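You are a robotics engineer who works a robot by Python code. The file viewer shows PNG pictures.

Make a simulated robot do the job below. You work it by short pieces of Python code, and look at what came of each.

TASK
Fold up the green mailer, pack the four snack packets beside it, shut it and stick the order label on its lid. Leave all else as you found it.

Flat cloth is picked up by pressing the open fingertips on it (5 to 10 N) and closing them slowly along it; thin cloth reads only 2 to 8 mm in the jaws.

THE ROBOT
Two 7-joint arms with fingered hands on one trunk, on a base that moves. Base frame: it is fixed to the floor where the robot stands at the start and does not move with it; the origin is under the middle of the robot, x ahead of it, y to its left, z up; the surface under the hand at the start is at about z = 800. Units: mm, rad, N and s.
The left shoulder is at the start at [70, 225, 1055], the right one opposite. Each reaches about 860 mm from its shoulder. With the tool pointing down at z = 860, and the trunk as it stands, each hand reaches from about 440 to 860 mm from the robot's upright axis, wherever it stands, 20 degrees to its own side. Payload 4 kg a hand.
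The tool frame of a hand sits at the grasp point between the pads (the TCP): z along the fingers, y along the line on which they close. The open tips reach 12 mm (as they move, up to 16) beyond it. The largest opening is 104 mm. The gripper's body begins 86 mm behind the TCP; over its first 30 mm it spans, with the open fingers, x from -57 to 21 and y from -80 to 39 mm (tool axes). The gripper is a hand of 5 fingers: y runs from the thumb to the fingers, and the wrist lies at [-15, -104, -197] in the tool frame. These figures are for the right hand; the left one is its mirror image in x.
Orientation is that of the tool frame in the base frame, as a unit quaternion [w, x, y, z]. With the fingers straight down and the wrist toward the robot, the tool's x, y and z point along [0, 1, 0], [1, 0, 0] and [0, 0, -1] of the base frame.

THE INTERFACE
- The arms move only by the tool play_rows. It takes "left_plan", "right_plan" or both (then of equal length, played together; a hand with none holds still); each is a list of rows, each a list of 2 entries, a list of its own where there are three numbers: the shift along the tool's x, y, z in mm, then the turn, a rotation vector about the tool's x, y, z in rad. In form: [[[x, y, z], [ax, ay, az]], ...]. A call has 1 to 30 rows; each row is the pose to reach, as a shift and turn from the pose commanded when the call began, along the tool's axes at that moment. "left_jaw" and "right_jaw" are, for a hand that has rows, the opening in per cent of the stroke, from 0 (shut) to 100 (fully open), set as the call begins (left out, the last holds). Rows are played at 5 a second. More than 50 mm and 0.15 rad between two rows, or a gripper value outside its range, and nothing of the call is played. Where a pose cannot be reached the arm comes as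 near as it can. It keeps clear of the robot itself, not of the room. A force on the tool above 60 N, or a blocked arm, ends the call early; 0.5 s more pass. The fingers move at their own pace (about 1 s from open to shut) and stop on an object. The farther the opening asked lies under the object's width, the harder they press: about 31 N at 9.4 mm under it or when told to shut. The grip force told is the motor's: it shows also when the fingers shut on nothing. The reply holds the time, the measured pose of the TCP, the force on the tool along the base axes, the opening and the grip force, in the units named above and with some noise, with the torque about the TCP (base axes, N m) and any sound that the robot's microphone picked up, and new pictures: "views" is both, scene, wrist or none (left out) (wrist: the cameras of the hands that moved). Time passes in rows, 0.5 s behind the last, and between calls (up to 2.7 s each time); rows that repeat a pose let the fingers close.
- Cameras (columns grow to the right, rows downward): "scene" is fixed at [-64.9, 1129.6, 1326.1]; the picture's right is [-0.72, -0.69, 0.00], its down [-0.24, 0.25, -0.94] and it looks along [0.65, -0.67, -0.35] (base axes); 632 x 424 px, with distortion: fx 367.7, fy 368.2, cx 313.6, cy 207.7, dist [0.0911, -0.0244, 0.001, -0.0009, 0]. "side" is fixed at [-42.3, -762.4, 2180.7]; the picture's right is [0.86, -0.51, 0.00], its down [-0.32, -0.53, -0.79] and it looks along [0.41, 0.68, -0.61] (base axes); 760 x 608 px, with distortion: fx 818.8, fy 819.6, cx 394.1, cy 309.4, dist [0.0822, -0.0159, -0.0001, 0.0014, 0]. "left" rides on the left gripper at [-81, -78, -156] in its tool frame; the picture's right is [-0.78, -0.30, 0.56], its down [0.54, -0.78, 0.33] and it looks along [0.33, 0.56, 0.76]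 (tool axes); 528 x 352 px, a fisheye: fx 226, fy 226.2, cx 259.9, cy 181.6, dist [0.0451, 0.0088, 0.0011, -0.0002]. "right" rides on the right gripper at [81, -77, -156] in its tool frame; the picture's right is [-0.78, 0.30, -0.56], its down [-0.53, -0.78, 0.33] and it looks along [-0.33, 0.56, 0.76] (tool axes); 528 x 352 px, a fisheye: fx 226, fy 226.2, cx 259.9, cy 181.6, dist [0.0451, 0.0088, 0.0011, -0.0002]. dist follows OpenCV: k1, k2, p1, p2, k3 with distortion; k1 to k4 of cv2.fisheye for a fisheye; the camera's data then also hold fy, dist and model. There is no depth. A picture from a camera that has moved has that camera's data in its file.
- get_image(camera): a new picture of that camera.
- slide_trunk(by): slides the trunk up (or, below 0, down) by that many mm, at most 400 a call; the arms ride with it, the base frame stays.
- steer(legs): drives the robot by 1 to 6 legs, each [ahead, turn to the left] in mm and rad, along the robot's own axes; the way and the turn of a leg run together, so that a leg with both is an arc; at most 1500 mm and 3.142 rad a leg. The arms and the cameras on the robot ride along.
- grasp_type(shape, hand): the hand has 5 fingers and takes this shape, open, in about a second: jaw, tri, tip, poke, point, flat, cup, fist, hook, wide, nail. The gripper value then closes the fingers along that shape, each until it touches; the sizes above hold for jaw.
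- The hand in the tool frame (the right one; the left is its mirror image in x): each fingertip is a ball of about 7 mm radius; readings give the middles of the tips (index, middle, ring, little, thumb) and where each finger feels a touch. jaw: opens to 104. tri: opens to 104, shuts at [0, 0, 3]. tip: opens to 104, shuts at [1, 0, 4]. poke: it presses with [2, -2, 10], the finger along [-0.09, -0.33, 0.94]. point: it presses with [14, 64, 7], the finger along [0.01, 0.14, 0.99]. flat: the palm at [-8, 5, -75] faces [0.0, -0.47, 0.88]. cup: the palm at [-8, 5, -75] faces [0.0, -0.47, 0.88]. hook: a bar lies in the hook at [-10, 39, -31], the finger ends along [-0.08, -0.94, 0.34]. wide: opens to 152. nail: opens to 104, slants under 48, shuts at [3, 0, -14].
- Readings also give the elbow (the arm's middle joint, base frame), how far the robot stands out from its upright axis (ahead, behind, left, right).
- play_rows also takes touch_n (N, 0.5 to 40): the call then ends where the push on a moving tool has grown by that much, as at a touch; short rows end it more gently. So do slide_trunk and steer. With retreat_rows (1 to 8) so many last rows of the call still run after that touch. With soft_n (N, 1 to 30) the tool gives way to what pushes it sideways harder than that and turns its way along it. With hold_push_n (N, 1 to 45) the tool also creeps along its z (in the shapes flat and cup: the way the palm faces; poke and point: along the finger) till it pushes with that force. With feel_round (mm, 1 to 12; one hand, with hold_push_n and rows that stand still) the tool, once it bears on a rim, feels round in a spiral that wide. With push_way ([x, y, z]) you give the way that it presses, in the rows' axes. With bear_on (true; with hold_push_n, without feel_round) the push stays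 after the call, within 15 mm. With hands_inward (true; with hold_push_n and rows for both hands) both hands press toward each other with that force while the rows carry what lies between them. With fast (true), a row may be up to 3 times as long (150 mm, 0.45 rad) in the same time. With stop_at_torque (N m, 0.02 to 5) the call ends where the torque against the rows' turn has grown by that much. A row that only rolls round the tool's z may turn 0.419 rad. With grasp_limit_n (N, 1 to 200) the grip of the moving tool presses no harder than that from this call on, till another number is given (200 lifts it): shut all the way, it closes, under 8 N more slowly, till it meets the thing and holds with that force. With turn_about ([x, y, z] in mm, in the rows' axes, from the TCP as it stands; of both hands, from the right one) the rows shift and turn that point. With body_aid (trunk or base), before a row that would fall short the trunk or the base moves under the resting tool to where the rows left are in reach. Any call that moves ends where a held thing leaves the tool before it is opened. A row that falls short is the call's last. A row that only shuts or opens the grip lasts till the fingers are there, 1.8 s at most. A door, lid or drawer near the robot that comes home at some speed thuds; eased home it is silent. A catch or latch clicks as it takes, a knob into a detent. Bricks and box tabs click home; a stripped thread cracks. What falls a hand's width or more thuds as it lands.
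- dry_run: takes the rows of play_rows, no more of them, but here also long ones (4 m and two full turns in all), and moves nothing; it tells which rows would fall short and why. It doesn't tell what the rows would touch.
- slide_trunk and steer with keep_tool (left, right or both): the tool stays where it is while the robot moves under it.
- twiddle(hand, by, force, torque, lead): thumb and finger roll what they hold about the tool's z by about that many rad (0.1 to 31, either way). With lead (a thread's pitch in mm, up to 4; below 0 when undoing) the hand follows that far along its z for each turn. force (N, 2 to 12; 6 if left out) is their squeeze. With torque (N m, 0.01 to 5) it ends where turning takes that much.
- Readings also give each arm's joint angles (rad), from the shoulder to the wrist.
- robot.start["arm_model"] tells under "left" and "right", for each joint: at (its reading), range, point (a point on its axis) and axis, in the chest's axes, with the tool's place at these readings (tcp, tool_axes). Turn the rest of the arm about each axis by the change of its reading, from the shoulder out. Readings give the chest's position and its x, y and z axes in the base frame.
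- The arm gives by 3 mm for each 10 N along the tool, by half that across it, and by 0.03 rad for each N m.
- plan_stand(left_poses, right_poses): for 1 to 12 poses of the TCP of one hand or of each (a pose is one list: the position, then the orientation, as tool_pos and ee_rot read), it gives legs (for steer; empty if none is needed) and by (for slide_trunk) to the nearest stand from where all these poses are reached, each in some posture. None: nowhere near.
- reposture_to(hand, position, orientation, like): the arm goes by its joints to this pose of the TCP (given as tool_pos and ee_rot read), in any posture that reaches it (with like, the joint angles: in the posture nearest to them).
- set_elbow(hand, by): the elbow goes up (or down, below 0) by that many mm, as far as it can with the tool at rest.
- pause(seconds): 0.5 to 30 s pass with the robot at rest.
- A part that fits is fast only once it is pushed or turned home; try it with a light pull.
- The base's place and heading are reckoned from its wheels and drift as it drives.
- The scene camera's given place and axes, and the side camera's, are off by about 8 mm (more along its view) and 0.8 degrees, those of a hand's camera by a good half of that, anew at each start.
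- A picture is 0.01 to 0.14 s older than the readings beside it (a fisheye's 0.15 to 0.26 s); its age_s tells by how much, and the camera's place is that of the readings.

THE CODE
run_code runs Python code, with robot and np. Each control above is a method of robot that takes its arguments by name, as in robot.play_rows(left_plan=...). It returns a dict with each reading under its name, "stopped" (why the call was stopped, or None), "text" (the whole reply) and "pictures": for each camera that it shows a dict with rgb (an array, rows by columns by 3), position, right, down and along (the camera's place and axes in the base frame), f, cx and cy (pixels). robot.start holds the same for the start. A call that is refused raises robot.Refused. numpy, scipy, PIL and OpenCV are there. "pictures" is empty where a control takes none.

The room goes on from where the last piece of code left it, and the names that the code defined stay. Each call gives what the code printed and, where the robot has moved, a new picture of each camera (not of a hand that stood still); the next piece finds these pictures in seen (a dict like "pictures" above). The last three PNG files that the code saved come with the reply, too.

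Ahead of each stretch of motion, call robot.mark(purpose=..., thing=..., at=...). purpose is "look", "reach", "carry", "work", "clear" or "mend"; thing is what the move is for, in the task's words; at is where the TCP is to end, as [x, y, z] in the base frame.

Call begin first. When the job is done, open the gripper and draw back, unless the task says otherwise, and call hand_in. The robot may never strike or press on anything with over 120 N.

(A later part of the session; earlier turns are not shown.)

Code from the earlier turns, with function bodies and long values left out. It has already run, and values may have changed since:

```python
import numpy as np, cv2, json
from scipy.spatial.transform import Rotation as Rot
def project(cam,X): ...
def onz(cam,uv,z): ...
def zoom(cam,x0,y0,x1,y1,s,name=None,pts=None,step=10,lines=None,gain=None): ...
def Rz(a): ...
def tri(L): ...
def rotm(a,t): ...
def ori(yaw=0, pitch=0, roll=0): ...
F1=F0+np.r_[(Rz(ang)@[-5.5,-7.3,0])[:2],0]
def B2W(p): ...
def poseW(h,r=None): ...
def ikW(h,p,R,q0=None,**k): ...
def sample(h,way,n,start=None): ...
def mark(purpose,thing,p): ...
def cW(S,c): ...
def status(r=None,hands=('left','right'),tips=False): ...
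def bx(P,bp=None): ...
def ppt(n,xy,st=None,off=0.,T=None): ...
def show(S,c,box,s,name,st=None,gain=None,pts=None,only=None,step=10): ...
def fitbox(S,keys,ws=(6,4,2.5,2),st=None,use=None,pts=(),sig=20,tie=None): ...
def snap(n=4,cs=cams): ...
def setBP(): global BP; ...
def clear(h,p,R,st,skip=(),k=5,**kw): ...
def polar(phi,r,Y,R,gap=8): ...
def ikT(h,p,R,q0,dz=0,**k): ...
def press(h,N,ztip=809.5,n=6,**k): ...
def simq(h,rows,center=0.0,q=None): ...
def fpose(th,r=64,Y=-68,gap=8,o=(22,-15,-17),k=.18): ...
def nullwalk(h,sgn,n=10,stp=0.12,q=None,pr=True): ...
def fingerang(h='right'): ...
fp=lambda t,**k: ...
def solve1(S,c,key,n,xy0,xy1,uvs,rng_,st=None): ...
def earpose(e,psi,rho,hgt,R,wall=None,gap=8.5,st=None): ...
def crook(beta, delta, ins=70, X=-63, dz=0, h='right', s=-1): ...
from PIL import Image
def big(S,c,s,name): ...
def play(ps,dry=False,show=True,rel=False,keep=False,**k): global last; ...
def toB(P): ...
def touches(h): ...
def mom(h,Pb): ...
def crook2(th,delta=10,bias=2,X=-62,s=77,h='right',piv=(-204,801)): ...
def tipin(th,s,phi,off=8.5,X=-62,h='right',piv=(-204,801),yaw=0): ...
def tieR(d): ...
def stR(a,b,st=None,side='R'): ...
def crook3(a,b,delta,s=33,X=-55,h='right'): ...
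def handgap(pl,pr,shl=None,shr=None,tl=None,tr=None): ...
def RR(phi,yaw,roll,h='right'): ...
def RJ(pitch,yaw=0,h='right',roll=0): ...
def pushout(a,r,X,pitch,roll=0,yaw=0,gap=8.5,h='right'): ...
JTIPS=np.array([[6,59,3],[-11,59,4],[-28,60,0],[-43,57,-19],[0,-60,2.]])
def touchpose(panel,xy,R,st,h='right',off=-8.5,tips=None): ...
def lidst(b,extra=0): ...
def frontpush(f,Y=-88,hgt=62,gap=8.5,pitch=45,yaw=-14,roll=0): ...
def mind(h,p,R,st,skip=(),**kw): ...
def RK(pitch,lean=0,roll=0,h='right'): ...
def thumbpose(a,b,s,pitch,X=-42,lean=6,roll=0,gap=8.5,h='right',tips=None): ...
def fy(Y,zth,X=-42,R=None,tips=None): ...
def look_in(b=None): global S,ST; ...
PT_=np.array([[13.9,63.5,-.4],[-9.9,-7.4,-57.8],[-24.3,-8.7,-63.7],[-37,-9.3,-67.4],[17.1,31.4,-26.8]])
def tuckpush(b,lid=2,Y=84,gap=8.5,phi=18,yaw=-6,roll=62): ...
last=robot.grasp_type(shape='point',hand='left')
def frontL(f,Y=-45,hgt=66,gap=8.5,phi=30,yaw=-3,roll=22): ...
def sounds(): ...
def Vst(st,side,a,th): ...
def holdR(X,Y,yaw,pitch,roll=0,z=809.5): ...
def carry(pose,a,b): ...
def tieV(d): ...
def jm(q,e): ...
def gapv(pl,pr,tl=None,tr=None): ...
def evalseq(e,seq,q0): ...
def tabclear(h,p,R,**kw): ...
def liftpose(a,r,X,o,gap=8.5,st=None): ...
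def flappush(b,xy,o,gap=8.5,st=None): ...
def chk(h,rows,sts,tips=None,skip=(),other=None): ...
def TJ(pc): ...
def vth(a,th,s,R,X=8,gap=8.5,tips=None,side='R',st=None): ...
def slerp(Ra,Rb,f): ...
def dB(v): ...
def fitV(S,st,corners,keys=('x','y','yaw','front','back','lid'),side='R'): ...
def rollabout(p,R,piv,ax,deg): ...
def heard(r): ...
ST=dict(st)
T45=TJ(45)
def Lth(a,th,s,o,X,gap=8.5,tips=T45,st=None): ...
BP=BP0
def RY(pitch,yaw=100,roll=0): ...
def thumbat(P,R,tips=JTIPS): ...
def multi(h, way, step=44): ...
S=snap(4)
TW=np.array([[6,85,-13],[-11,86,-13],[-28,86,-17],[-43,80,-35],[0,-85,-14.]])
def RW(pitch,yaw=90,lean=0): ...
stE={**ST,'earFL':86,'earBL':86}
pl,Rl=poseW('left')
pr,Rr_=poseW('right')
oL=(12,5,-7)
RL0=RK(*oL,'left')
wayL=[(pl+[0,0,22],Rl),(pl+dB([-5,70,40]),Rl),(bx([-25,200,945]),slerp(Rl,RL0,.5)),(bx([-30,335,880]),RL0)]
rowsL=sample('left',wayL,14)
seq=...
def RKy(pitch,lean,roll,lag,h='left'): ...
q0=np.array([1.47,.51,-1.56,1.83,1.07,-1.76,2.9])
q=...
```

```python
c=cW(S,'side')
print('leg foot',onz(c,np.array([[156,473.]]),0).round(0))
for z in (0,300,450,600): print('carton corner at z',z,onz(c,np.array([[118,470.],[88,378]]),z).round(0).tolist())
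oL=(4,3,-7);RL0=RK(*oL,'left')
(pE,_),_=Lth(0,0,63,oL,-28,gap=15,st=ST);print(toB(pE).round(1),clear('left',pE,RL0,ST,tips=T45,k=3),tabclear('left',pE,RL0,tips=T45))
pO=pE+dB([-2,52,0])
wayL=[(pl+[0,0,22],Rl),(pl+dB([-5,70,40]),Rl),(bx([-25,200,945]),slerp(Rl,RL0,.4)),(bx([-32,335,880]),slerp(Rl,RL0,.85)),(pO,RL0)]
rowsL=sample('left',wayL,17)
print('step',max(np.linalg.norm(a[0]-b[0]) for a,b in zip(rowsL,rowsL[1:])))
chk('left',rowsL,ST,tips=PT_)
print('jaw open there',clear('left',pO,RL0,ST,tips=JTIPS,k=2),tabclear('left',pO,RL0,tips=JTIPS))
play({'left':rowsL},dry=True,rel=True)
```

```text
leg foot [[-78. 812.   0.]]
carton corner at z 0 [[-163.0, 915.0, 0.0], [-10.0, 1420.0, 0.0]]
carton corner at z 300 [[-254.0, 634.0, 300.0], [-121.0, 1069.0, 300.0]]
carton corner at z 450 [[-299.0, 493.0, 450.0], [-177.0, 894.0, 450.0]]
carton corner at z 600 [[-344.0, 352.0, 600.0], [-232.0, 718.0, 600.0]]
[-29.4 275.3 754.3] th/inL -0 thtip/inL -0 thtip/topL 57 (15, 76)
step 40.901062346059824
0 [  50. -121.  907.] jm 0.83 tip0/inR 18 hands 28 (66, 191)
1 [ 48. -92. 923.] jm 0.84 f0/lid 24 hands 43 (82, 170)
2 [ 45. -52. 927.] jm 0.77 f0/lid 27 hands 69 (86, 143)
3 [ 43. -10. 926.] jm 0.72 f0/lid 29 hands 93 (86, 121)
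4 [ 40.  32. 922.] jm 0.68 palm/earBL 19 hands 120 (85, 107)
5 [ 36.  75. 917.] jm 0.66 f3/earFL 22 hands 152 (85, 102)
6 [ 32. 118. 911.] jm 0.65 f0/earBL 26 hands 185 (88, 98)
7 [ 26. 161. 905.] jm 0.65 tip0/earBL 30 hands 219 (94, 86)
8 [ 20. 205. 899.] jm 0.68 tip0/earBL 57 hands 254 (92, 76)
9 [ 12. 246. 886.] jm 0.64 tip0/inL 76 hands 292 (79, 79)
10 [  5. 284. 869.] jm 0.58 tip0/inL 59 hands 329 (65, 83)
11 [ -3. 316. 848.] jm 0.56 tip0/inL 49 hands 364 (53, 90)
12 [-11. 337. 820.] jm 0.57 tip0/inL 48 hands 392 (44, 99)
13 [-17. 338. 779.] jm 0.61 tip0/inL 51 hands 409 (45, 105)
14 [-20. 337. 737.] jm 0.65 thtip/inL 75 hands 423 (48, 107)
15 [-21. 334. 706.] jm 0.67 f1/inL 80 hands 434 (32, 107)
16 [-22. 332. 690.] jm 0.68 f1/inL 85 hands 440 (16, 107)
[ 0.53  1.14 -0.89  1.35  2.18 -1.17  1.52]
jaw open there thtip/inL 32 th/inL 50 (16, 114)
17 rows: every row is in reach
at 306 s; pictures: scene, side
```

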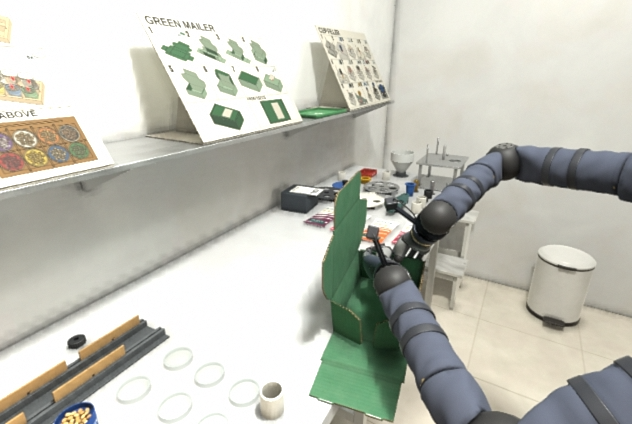

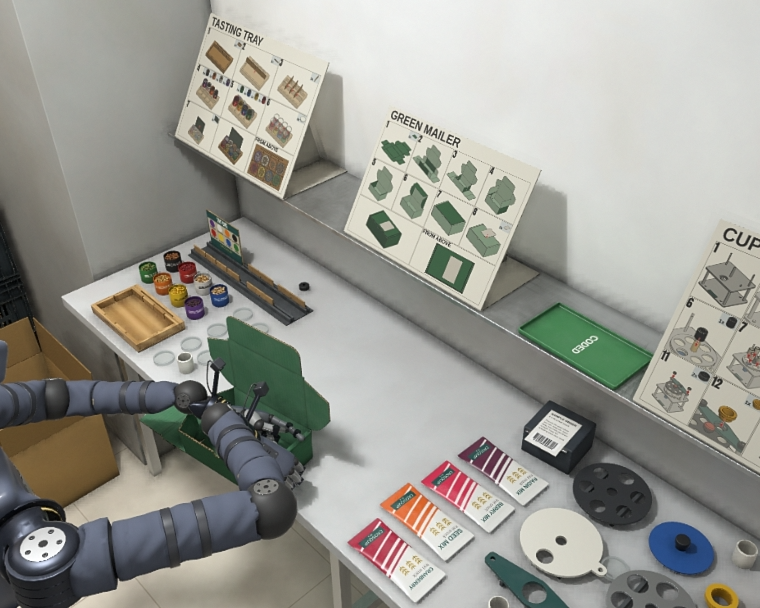

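```python
oL=(8,4,-7);RL0=RK(*oL,'left')
(pE,_),_=Lth(0,0,63,oL,-28,gap=15,st=ST);print(toB(pE).round(1),clear('left',pE,RL0,ST,tips=T45,k=3),tabclear('left',pE,RL0,tips=T45))
pO=pE+dB([-2,50,2])
wayL=[(pl+[0,0,22],Rl),(pl+dB([-5,70,40]),Rl),(bx([-25,200,947]),slerp(Rl,RL0,.4)),(bx([-32,332,885]),slerp(Rl,RL0,.85)),(pO,RL0)]
RH=RW(14,90,6)
wayR=[(pr+dB([-7,2,66]),Rr_),(bx([-18,-95,932]),RW(2,-50,14)),(bx([-22,-30,942]),RW(14,5,6)),(bx([-14,50,930]),RW(14,55,6)),(bx([-10,90,905]),RH)]
rR=multi('right',wayR,step=47);print(len(rR))
n=len(rR)+3
rowsR=[(pr,Rr_)]*3+rR
rL=sample('left',wayL,18);rowsL=rL+[rL[-1]]*(n-18)
T26=TJ(26)
qs=simq('right',rowsR)
for i,((p,R),(q,e,_)) in enumerate(zip(rowsR,qs)):
    c=mind('right',p,R,ST,tips=T26);print(i,toB(p).round(0),'jm %.2f'%jm(q,e),'%s %.0f'%(c[1],c[0]),'hands %.0f'%gapv(rowsL[i],(p,R),tl=PT_,tr=T26))
print(q.round(2),'wide there:',clear('right',*rowsR[-1],ST,tips=TW,k=3),'now gap',gapv((pl,Rl),(pr,Rr_),tl=PT_,tr=T26))
print(max(Rot.from_matrix(a[1].T@b[1]).magnitude() for a,b in zip(rowsR,rowsR[1:])))
d=play({'left':rowsL,'right':rowsR},dry=True,rel=True)
```

```text
[-28.9 277.5 754.7] th/inL -2 thtip/inL -2 thtip/topL 57 (28, 73)
26
0 [  -1. -122.  832.] jm 0.14 th/inR 4 hands 27
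1 [  -1. -122.  832.] jm 0.14 th/inR 4 hands 41
2 [  -1. -122.  832.] jm 0.14 th/inR 4 hands 65
3 [  -3. -121.  855.] jm 0.15 thtip/inR 6 hands 88
4 [  -7. -120.  894.] jm 0.17 tip1/outR 12 hands 114
5 [ -13. -115.  915.] jm 0.22 tip2/outR 21 hands 148
6 [ -14. -110.  922.] jm 0.22 tip1/topR 28 hands 183
7 [ -16. -106.  926.] jm 0.22 tip1/outR 33 hands 219
8 [ -17. -101.  929.] jm 0.24 tip1/outR 36 hands 237
9 [-18. -97. 931.] jm 0.26 tip1/outR 40 hands 257
10 [-19. -91. 933.] jm 0.30 tip1/inR 44 hands 281
11 [-20. -85. 935.] jm 0.35 tip1/inR 47 hands 305
12 [-21. -76. 937.] jm 0.41 tip1/inR 52 hands 328
13 [-22. -67. 939.] jm 0.44 tip2/topR 57 hands 346
14 [-22. -57. 940.] jm 0.41 thtip/front 59 hands 366
15 [-22. -45. 941.] jm 0.39 thtip/front 60 hands 390
16 [-22. -34. 942.] jm 0.38 thtip/front 60 hands 411
17 [-22. -23. 942.] jm 0.39 thtip/front 61 hands 406
18 [-20. -10. 941.] jm 0.41 thtip/front 61 hands 392
19 [-19.   3. 939.] jm 0.44 f3/lid 58 hands 377
20 [-18.  17. 937.] jm 0.49 f3/lid 53 hands 362
21 [-16.  30. 935.] jm 0.45 f3/lid 49 hands 348
22 [-15.  42. 932.] jm 0.37 f3/lid 46 hands 335
23 [-14.  53. 929.] jm 0.24 f3/lid 44 hands 323
24 [-13.  63. 925.] jm 0.13 f3/lid 43 hands 311
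25 [-12.  72. 919.] jm 0.06 f3/lid 43 hands 300
26 [-11.  81. 913.] jm 0.02 f3/lid 44 hands 289
27 [-10.  87. 908.] jm -0.01 tip0/earFL 39 hands 281
28 [-10.  90. 905.] jm -0.00 tip0/earFL 35 hands 277
[ 2.07  0.04 -2.57  1.4   0.61  0.67  1.13] wide there: wrist/tuck 47 f3/flapL 48 tip3/flapL 48 now gap 22.882669737390216
0.13766751143902428
29 rows: every row is in reach
at 306 s; pictures: scene, side
```

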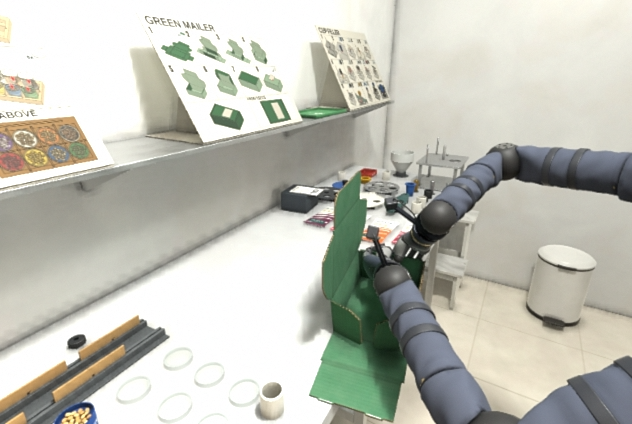

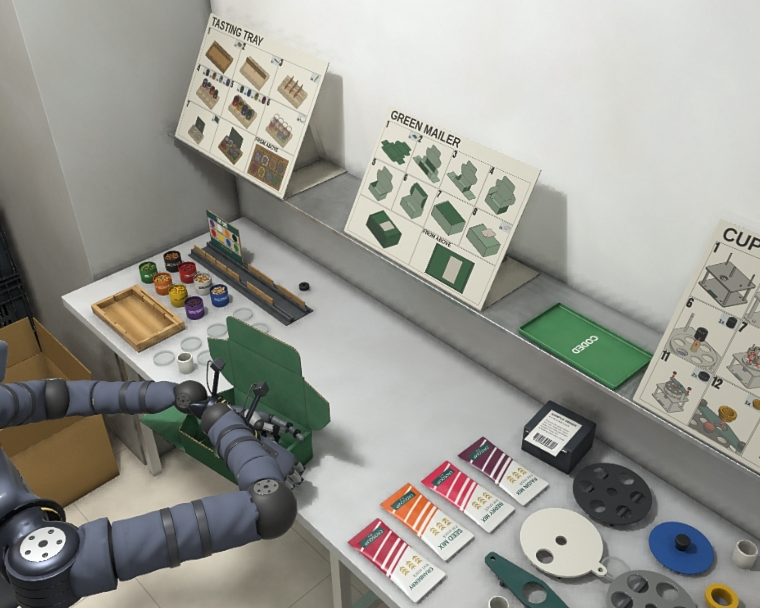

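```python
for pm,lm in ((14,6),(0,0),(-8,0),(-15,-4)):
    wayR=[(pr+dB([-7,2,66]),Rr_),(bx([-18,-95,932]),RW(min(pm,2)-2,-50,10)),(bx([-24,-30,940]),RW(pm,5,lm)),(bx([-20,45,930]),RW((pm*2+14)/3,55,lm)),(bx([-10,90,905]),RH)]
    rR=multi('right',wayR,step=48)
    for cen in (0,0.01):
        qs=simq('right',rR,center=cen);Q=np.array([q for q,e,_ in qs])
        print(pm,cen,len(rR),'max j6 %.2f'%Q[:,5].max(),'min jm %.2f'%min(jm(q,e) for q,e,_ in qs),Q[-1].round(2),'elbow',qs[-1][2][3].round(0),'clear %.0f'%min(mind('right',p,R,ST,tips=T26)[0] for p,R in rR[3:]))
print(last['right_elbow'] if 'right_elbow' in last else [k for k in last if 'elbow' in k])
```

```text
14 0 26 max j6 0.67 min jm -0.01 [ 2.07  0.04 -2.57  1.4   0.61  0.67  1.13] elbow [-365. -224. 1257.] clear 28
14 0.01 26 max j6 0.66 min jm -0.06 [ 2.05  0.06 -2.54  1.4   0.55  0.66  1.17] elbow [-363. -230. 1253.] clear 28
0 0 26 max j6 -0.76 min jm 0.15 [ 1.39  0.35 -1.43  1.4   1.99 -0.91 -0.93] elbow [-349. -318. 1061.] clear 28
0 0.01 26 max j6 -0.79 min jm 0.16 [ 1.35  0.35 -1.37  1.4   1.93 -0.95 -0.91] elbow [-350. -316. 1049.] clear 28
-8 0 26 max j6 -0.89 min jm 0.15 [ 1.34  0.35 -1.35  1.4   1.92 -0.96 -0.91] elbow [-351. -316. 1046.] clear 27
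-8 0.01 26 max j6 -0.91 min jm 0.16 [ 1.32  0.34 -1.32  1.4   1.88 -0.98 -0.9 ] elbow [-352. -314. 1039.] clear 27
-15 0 27 max j6 -1.00 min jm 0.15 [ 1.29  0.33 -1.27  1.4   1.84 -1.01 -0.89] elbow [-353. -312. 1031.] clear 26
-15 0.01 27 max j6 -1.00 min jm 0.15 [ 1.28  0.33 -1.26  1.4   1.84 -1.02 -0.89] elbow [-354. -311. 1029.] clear 26
[235.5, 94.5, 1091.7]
at 306 s; pictures: none, as the robot has not moved
```

```python
pm,lm=-5,0
wayR=[(pr+dB([-7,2,66]),Rr_),(bx([-18,-95,932]),RW(min(pm,2)-2,-50,10)),(bx([-24,-30,940]),RW(pm,5,lm)),(bx([-20,45,930]),RW((pm*2+14)/3,55,lm)),(bx([-10,90,905]),RH)]
rR=multi('right',wayR,step=48);rowsR=[(pr,Rr_)]*3+rR;rowsL=rL+[rL[-1]]*(len(rowsR)-18)
mark('reach','left side panel and ears of the green mailer',rowsR[-1][0])
play({'left':rowsL,'right':rowsR},rel=True,show=2,right_jaw=26,grasp_limit_n=200);print(heard(last))
S=snap(4)
ST=fitbox(S,['x','y','yaw','front','back','lid','earFL','earBL'],ws=(6,4,2.5,2),use=['side','scene']);setBP()
show(S,'side',(130,300,350,500),5,'a.png',st=ST);show(S,'scene',(290,160,450,424),4,'b.png',st=ST)
```

```text
t 312.9 stopped: None {'heard': 'thud, thud'}
  left point p [-268.1  329.3  754.1] ypr [133.2 -78.6  32.7] F [-0.  -0.1  0.5] w 0.0 g 0.0 q [ 0.57  1.2  -0.93  1.42  2.11 -1.16  1.63]
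    tips [[-262.4, 341.4, 690.5], [-259.6, 362.9, 726.3]]
  right jaw p [-200.6   89.2  905.9] ypr [101.1  13.8  -6. ] F [ 0.1 -0.6 -0.7] w 28.7 g 0.0 q [ 1.36  0.35 -1.38  1.41  1.94 -0.94 -0.9 ]
    tips [[-210.7, 108.4, 906.3], [-197.2, 69.7, 898.2]]
['heard: thud, thud']
{'x': -175.7, 'y': 1.6, 'yaw': 9.7, 'front': 85.0, 'back': 84.6, 'lid': 5.9, 'earFL': 70.0, 'earBL': 66.0} med res 0.00
  edges {}
at 313 s; pictures: scene, right, left, side, a.png, b.png
```

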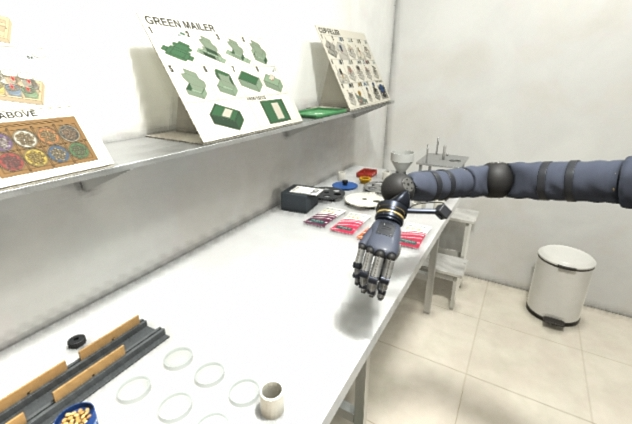

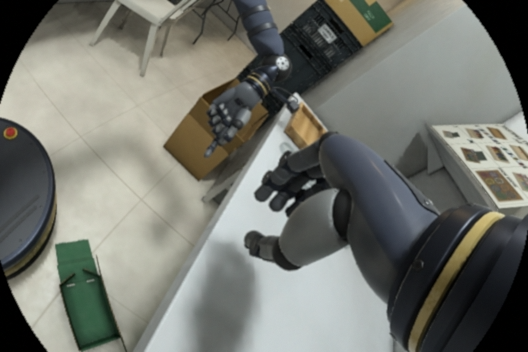

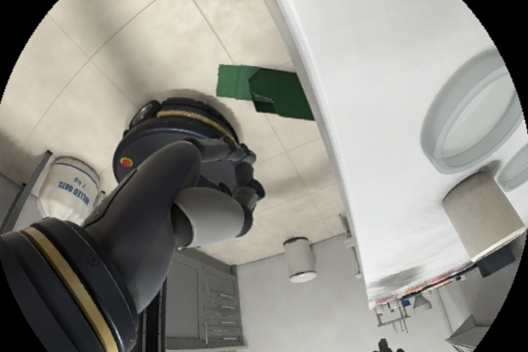

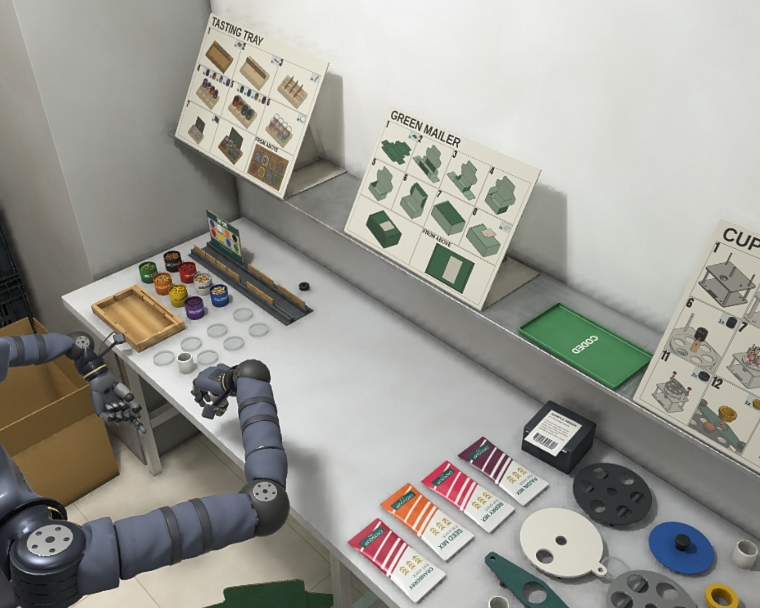

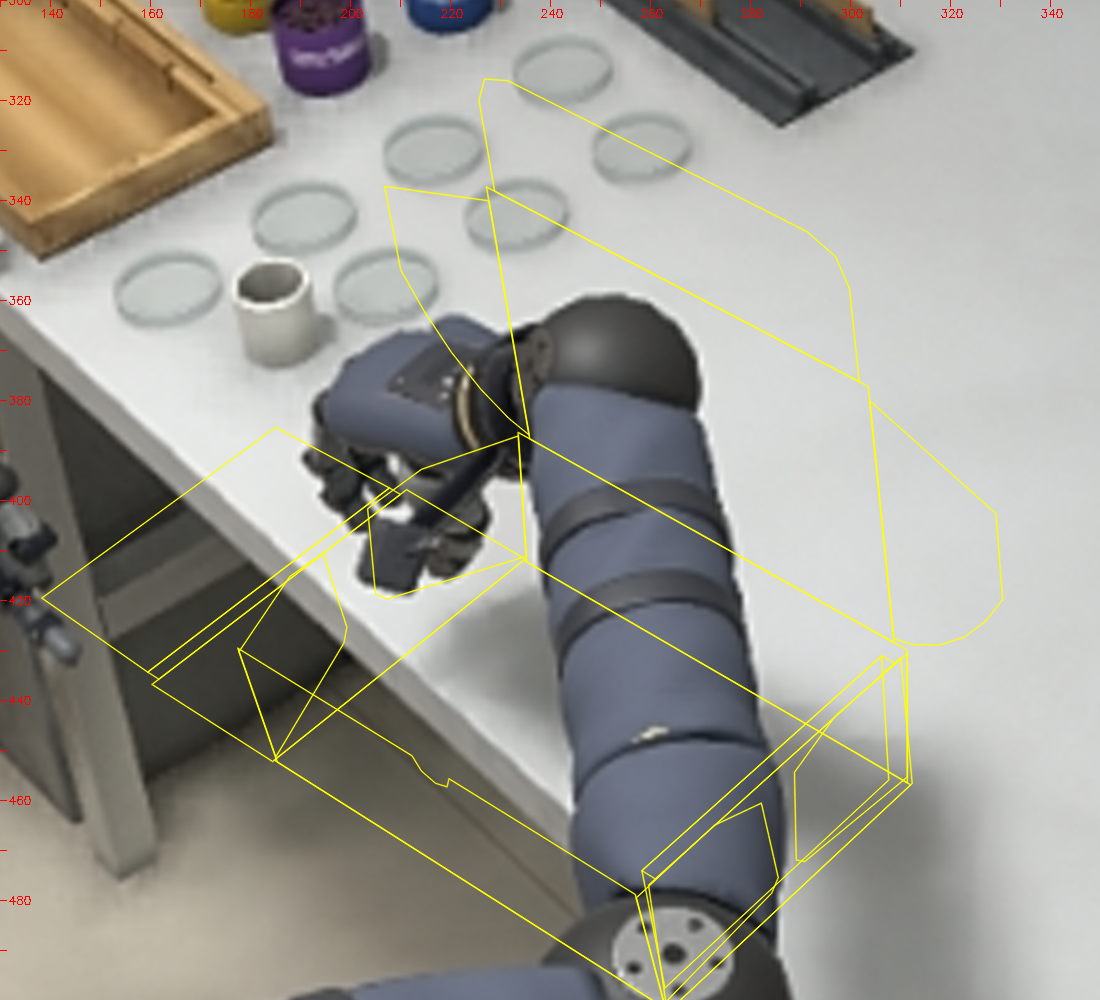

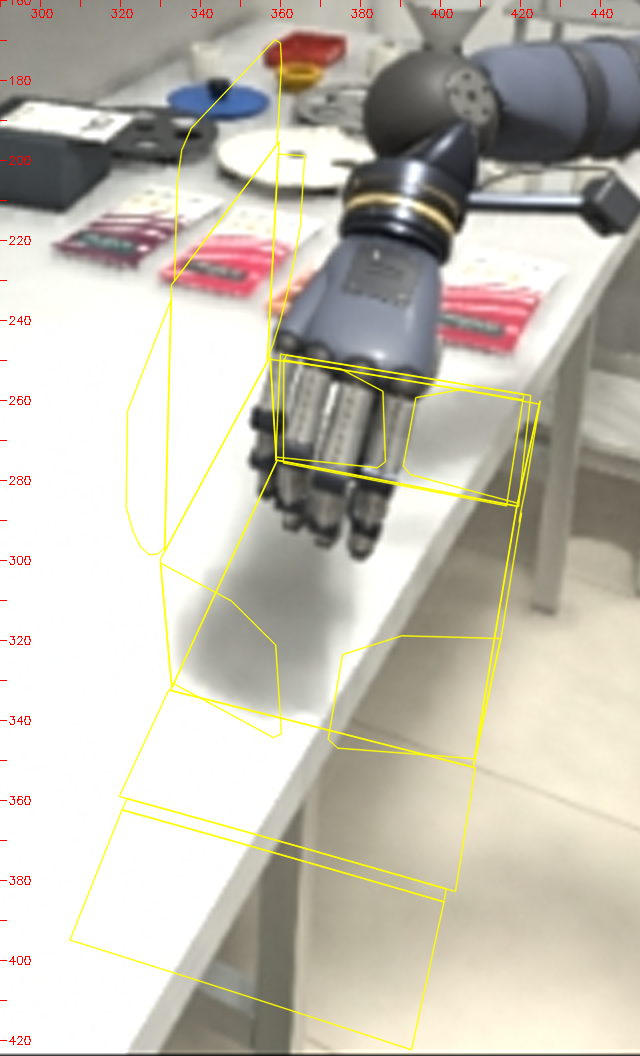

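```python
ST_old=dict(ST)
S=snap(6)
print(last['text'])
zoom(S['right'],20,215,160,352,7,'a.png');zoom(S['left'],195,40,335,140,8,'b.png');zoom(S['side'],190,550,360,608,7,'c.png')
```

```text
clock: 312.9
left_tool_pos: [159.8, 783.1, 754.1]
left_ee_rot: [0.097, -0.196, 0.738, -0.638]
left_contact_force: [0.0, -0.1, 0.5]
left_moment: [0.01, -0.02, 0.0]
left_width: 0.0
left_gripper_force: 0.0
left_shape: point
left_fingertips: [[-14.6, 63.3, -0.2], [10.2, -7.0, -57.2], [25.0, -10.2, -62.4], [37.2, -10.0, -66.0], [-17.6, 30.9, -26.5]]
left_joint angles: [0.572, 1.196, -0.93, 1.424, 2.112, -1.164, 1.63]
left_elbow: [-201.0, 895.7, 1003.0]
right_tool_pos: [281.5, 565.4, 905.9]
right_ee_rot: [0.025, -0.205, 0.97, 0.128]
right_contact_force: [0.2, -0.6, -0.7]
right_moment: [-0.01, 0.01, -0.01]
right_width: 28.7
right_gripper_force: 0.0
right_shape: jaw
right_fingertips: [[6.6, 20.3, 3.9], [-10.9, 19.9, 3.2], [-27.5, 21.3, 0.0], [-42.8, 22.7, -12.0], [0.7, -21.0, 2.7]]
right_joint angles: [1.363, 0.353, -1.381, 1.412, 1.937, -0.944, -0.904]
right_elbow: [232.1, 135.1, 1050.9]
left joints allow a turn about the tool's z of: [2.967, -1.047]
right joints allow a turn about the tool's z of: [0.524, -2.094]
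trunk travel left (down, up): [-608.0, 332.0]
robot x, y, heading: [-219.1, 349.8, 0.256]
stands out: [612.0, 270.0, 594.0, 393.0]
chest position: [-216.9, 349.7, 1112.8]
chest axes: [[0.9672, 0.2539, -0.0001], [-0.2539, 0.9672, -0.0003], [0.0, 0.0003, 1.0]]
heard: thud, thud
at 313 s; pictures: a.png, b.png, c.png
```

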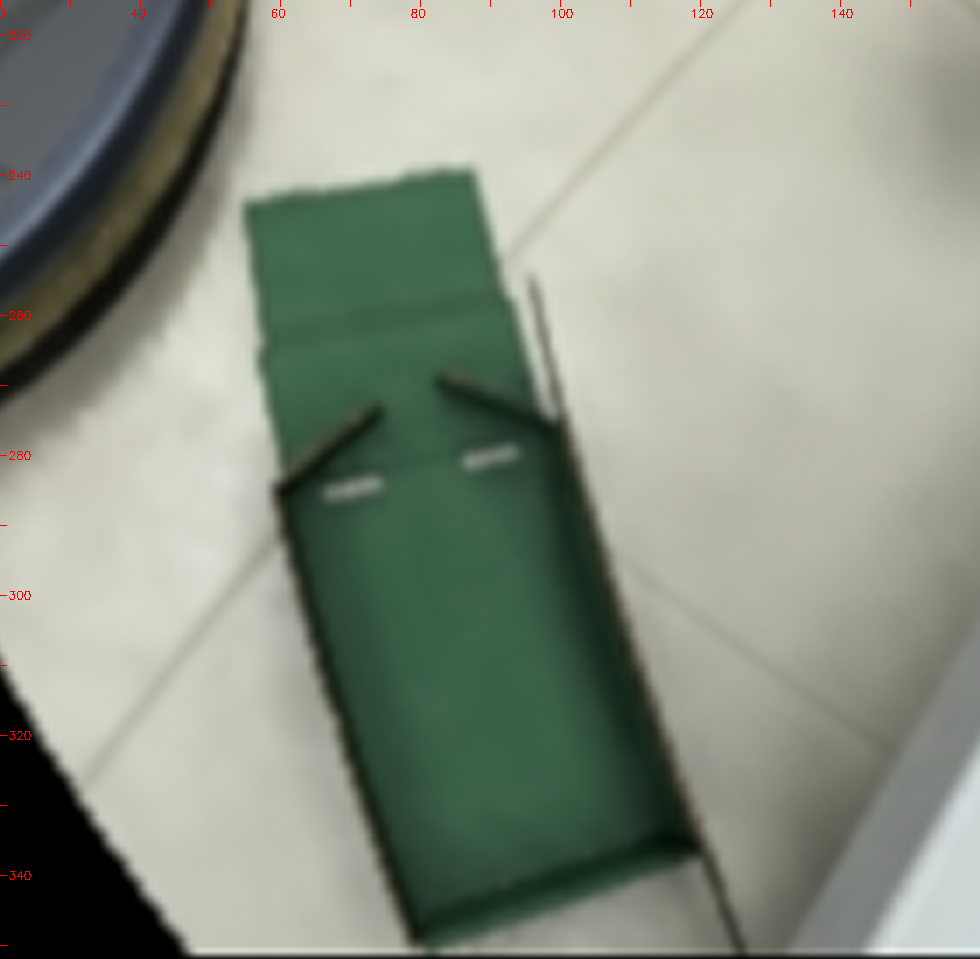

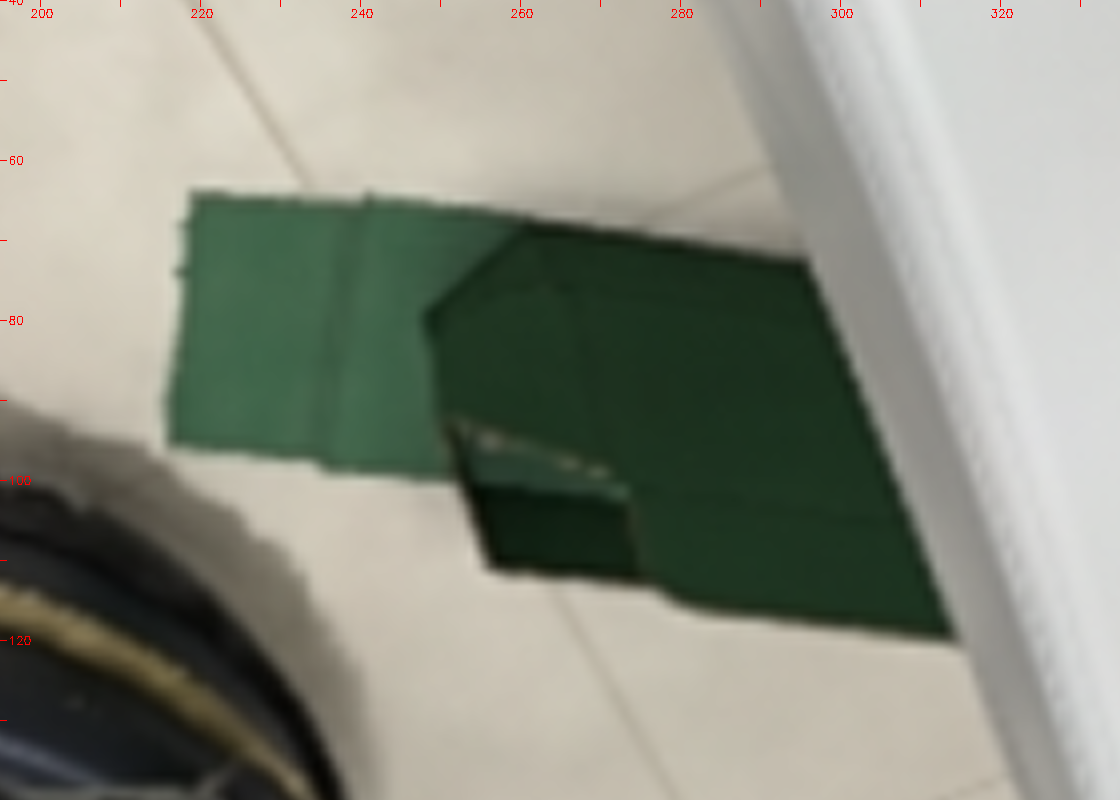

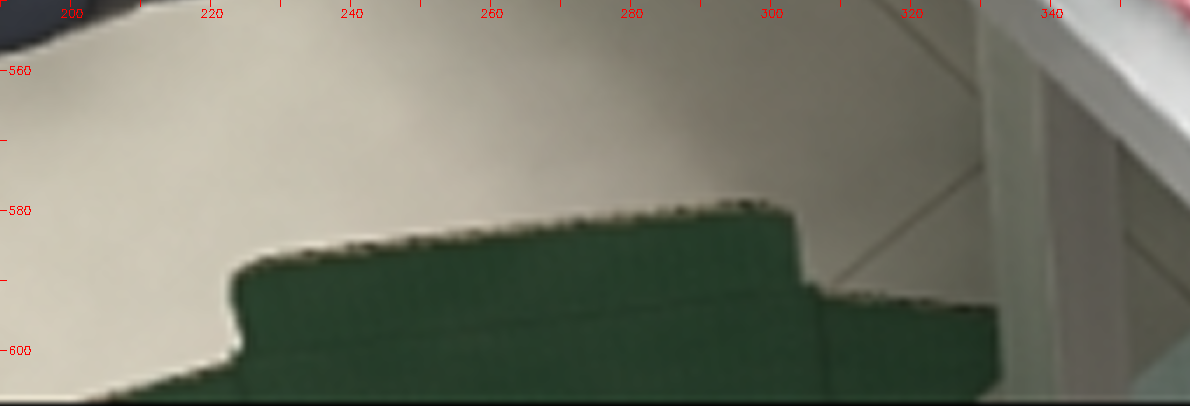

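```python
st={**ST,'z':1.3,'x':-350,'y':-50,'yaw':60,'roll':0,'pitch':0}
pts=[('right','inL',(71.6,283.5),np.array([87.5,239.3])),('right','inL',(-71.6,283.5),np.array([55.3,244])),
('left','inL',(71.6,283.5),np.array([218.7,63.8])),('left','inL',(-71.6,283.5),np.array([215.8,95.3])),
('left','flapL',(225,179.7),np.array([248,79.])),('left','flapL',(275,179.7),np.array([250.5,92])),
('side','tuck',(307,106),np.array([224,601.])),('side','tuck',(307,-106),np.array([304.5,591])),('side','flapR',(275,-179.7),np.array([332,594.]))]
st=fitbox(S,['x','y','yaw'],ws=(0,),st=st,pts=pts,sig=1000)
for c,n,xy,uv in pts: print(c,n,(project(cW(S,c),ppt(n,xy,st))-uv).round(1))
STf=st
show(S,'right',(20,215,160,352),7,'a.png',st=st);show(S,'left',(195,40,335,140),8,'b.png',st=st)
Image.fromarray(np.hstack([S['left']['rgb'],S['right']['rgb']])).resize((2112,704),Image.BICUBIC).save('hands.png')
print(B2W([*last['robot x, y, heading'][:2],0]),np.degrees(last['robot x, y, heading'][2]-F1[2]))
print(robot.start['text'])
```

```text
{'x': -224.0, 'y': -27.8, 'yaw': 50.9} med res 0.59
  edges {}
right inL [-2.6  0.1]
right inL [-4.6 -1. ]
left inL [-0.1  3.1]
left inL [-1.7  3.4]
left flapL [0.8 5.3]
left flapL [-0.4 -0.8]
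side tuck [-0.  -3.8]
side tuck [-0.3 -0.7]
side flapR [0.3 1.8]
[-737.76   -3.39    0.  ] 1.146363901803214
clock: 0.0
left_tool_pos: [387.1, 476.6, 1057.8]
left_ee_rot: [0.001, 0.707, 0.707, 0.001]
left_contact_force: [0.1, 0.1, 0.4]
left_moment: [-0.01, -0.02, -0.02]
left_width: 103.7
left_gripper_force: 0.0
left_shape: jaw
left_fingertips: [[-5.7, 57.5, 2.8], [11.0, 58.7, 4.5], [28.1, 60.5, 0.3], [43.6, 56.7, -19.0], [-0.2, -59.3, 2.0]]
left_joint angles: [0.105, 1.422, 0.745, 1.937, 1.522, -1.801, 0.271]
left_elbow: [86.8, 554.3, 1018.7]
right_tool_pos: [593.8, 18.8, 1022.5]
right_ee_rot: [0.0, 0.707, 0.708, 0.0]
right_contact_force: [-1.0, 0.4, 1.0]
right_moment: [-0.02, -0.03, 0.0]
right_width: 103.7
right_gripper_force: 0.0
right_shape: jaw
right_fingertips: [[6.0, 57.9, 3.2], [-11.0, 58.9, 4.0], [-28.1, 59.3, 0.1], [-43.3, 57.3, -19.4], [-0.2, -59.1, 1.5]]
right_joint angles: [1.749, 0.206, -1.3, 1.456, -2.046, 1.67, -1.979]
right_elbow: [391.9, -271.6, 1119.6]
trunk travel left (down, up): [-550.0, 390.0]
robot x, y, heading: [-3.3, -0.9, 0.002]
stands out: [670.0, 270.0, 617.0, 344.0]
chest position: [-0.3, -0.3, 1055.5]
chest axes: [[1.0, 0.0, -0.0002], [0.0, 1.0, -0.0002], [0.0002, 0.0002, 1.0]]
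at 313 s; pictures: a.png, b.png
```

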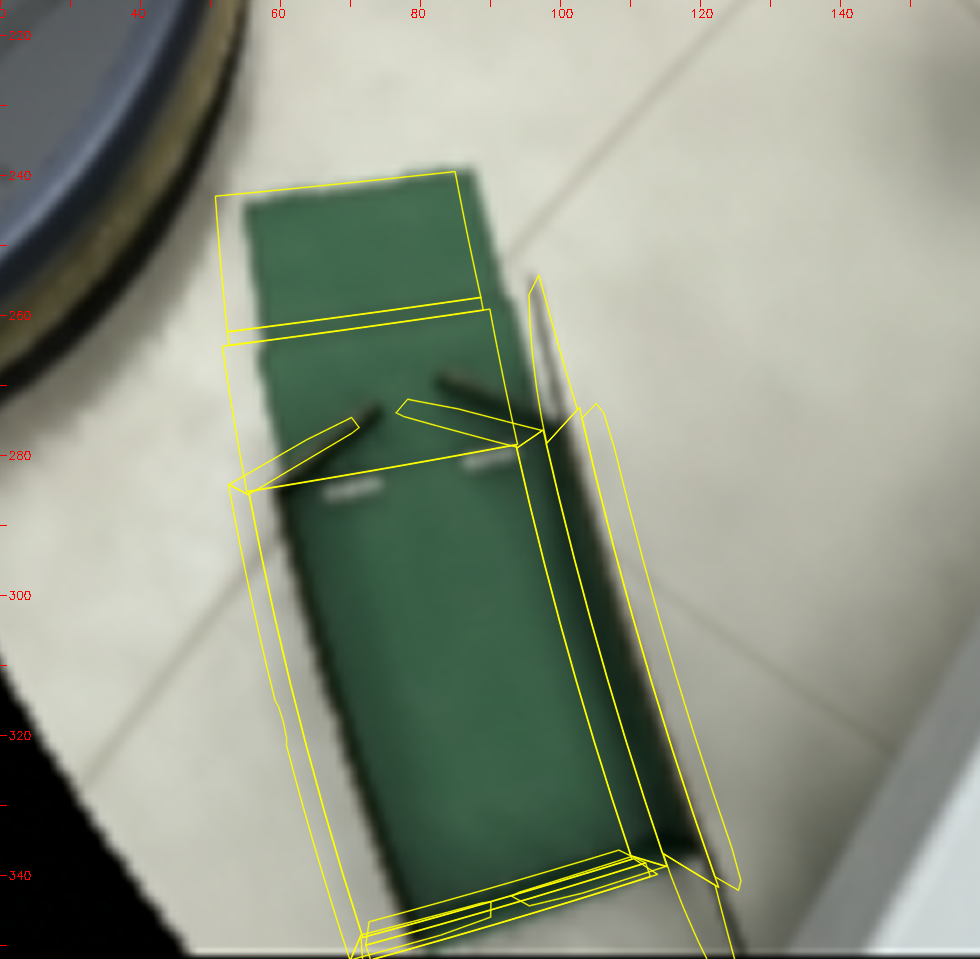

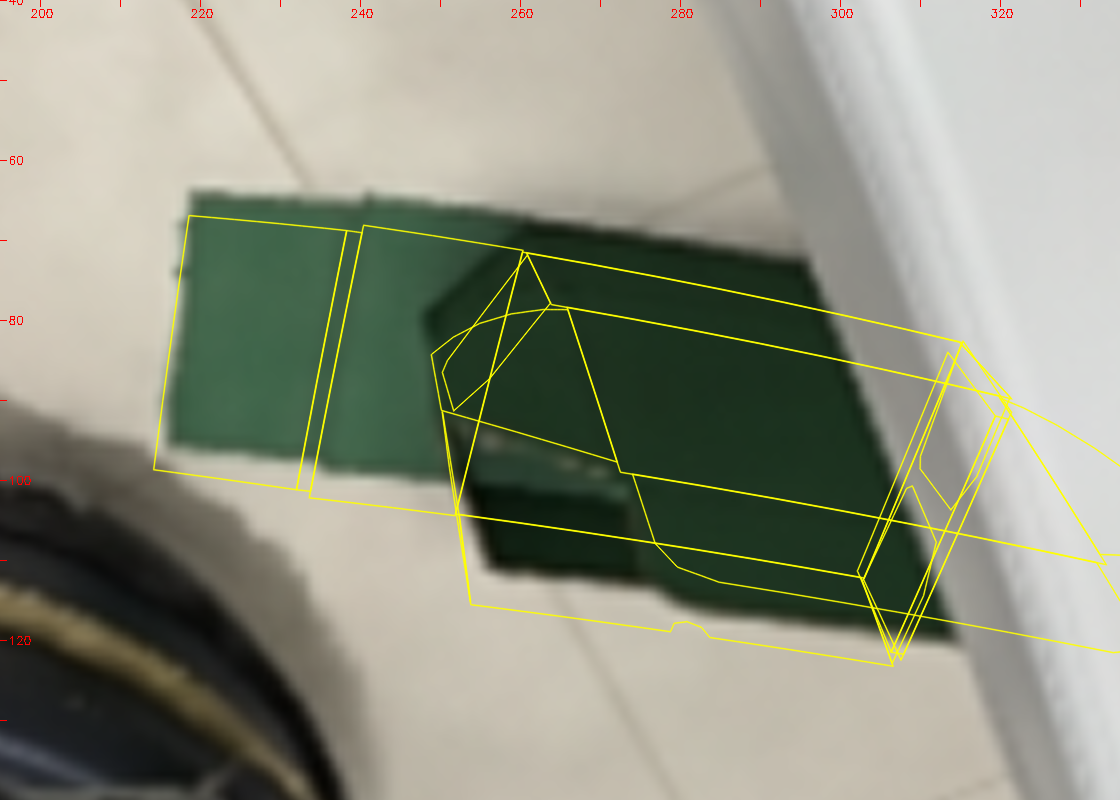

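```python
cl,cr,cs,cc=[cW(S,k) for k in ('left','right','side','scene')]
print('red button',tri([(cl,np.array([[126,163.]])),(cr,np.array([[10,133.]]))]))
print('mid leg foot (scene)',onz(cc,np.array([[429,312.]]),0).round(0))
print('mid leg (side) at z',[onz(cs,np.array([[330,575.],[350,590]]),z).round(0).tolist() for z in (500,600,700)])
print('near leg (scene)',[onz(cc,np.array([[359,420.]]),z).round(0).tolist() for z in (0,300,500)])
ax=B2W([*last['robot x, y, heading'][:2],0]);t=np.linspace(0,2*np.pi,80)
circ=lambda r,z:np.c_[ax[0]+r*np.cos(t),ax[1]+r*np.sin(t),np.full(80,z)]
zoom(S['left'],90,70,270,230,5,'a.png',lines=[project(cl,circ(270,z)) for z in (0,200,300)])
zoom(S['right'],0,100,120,300,5,'b.png',lines=[project(cr,circ(270,z)) for z in (0,200,300)])
zoom(S['scene'],330,200,520,424,5,'c.png')
```

```text
red button (array([-818.6 ,  185.37,  269.54]), [array([[ 0.4, -0.3]]), array([[-0.1, -0.6]])])
mid leg foot (scene) [[  -90. -1171.     0.]]
mid leg (side) at z [[[-121.0, -193.0, 500.0], [-114.0, -256.0, 500.0]], [[-163.0, -249.0, 600.0], [-156.0, -308.0, 600.0]], [[-204.0, -305.0, 700.0], [-198.0, -360.0, 700.0]]]
near leg (scene) [[[-11.0, -339.0, 0.0]], [[-99.0, -103.0, 300.0]], [[-158.0, 54.0, 500.0]]]
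at 313 s; pictures: a.png, b.png, c.png
```

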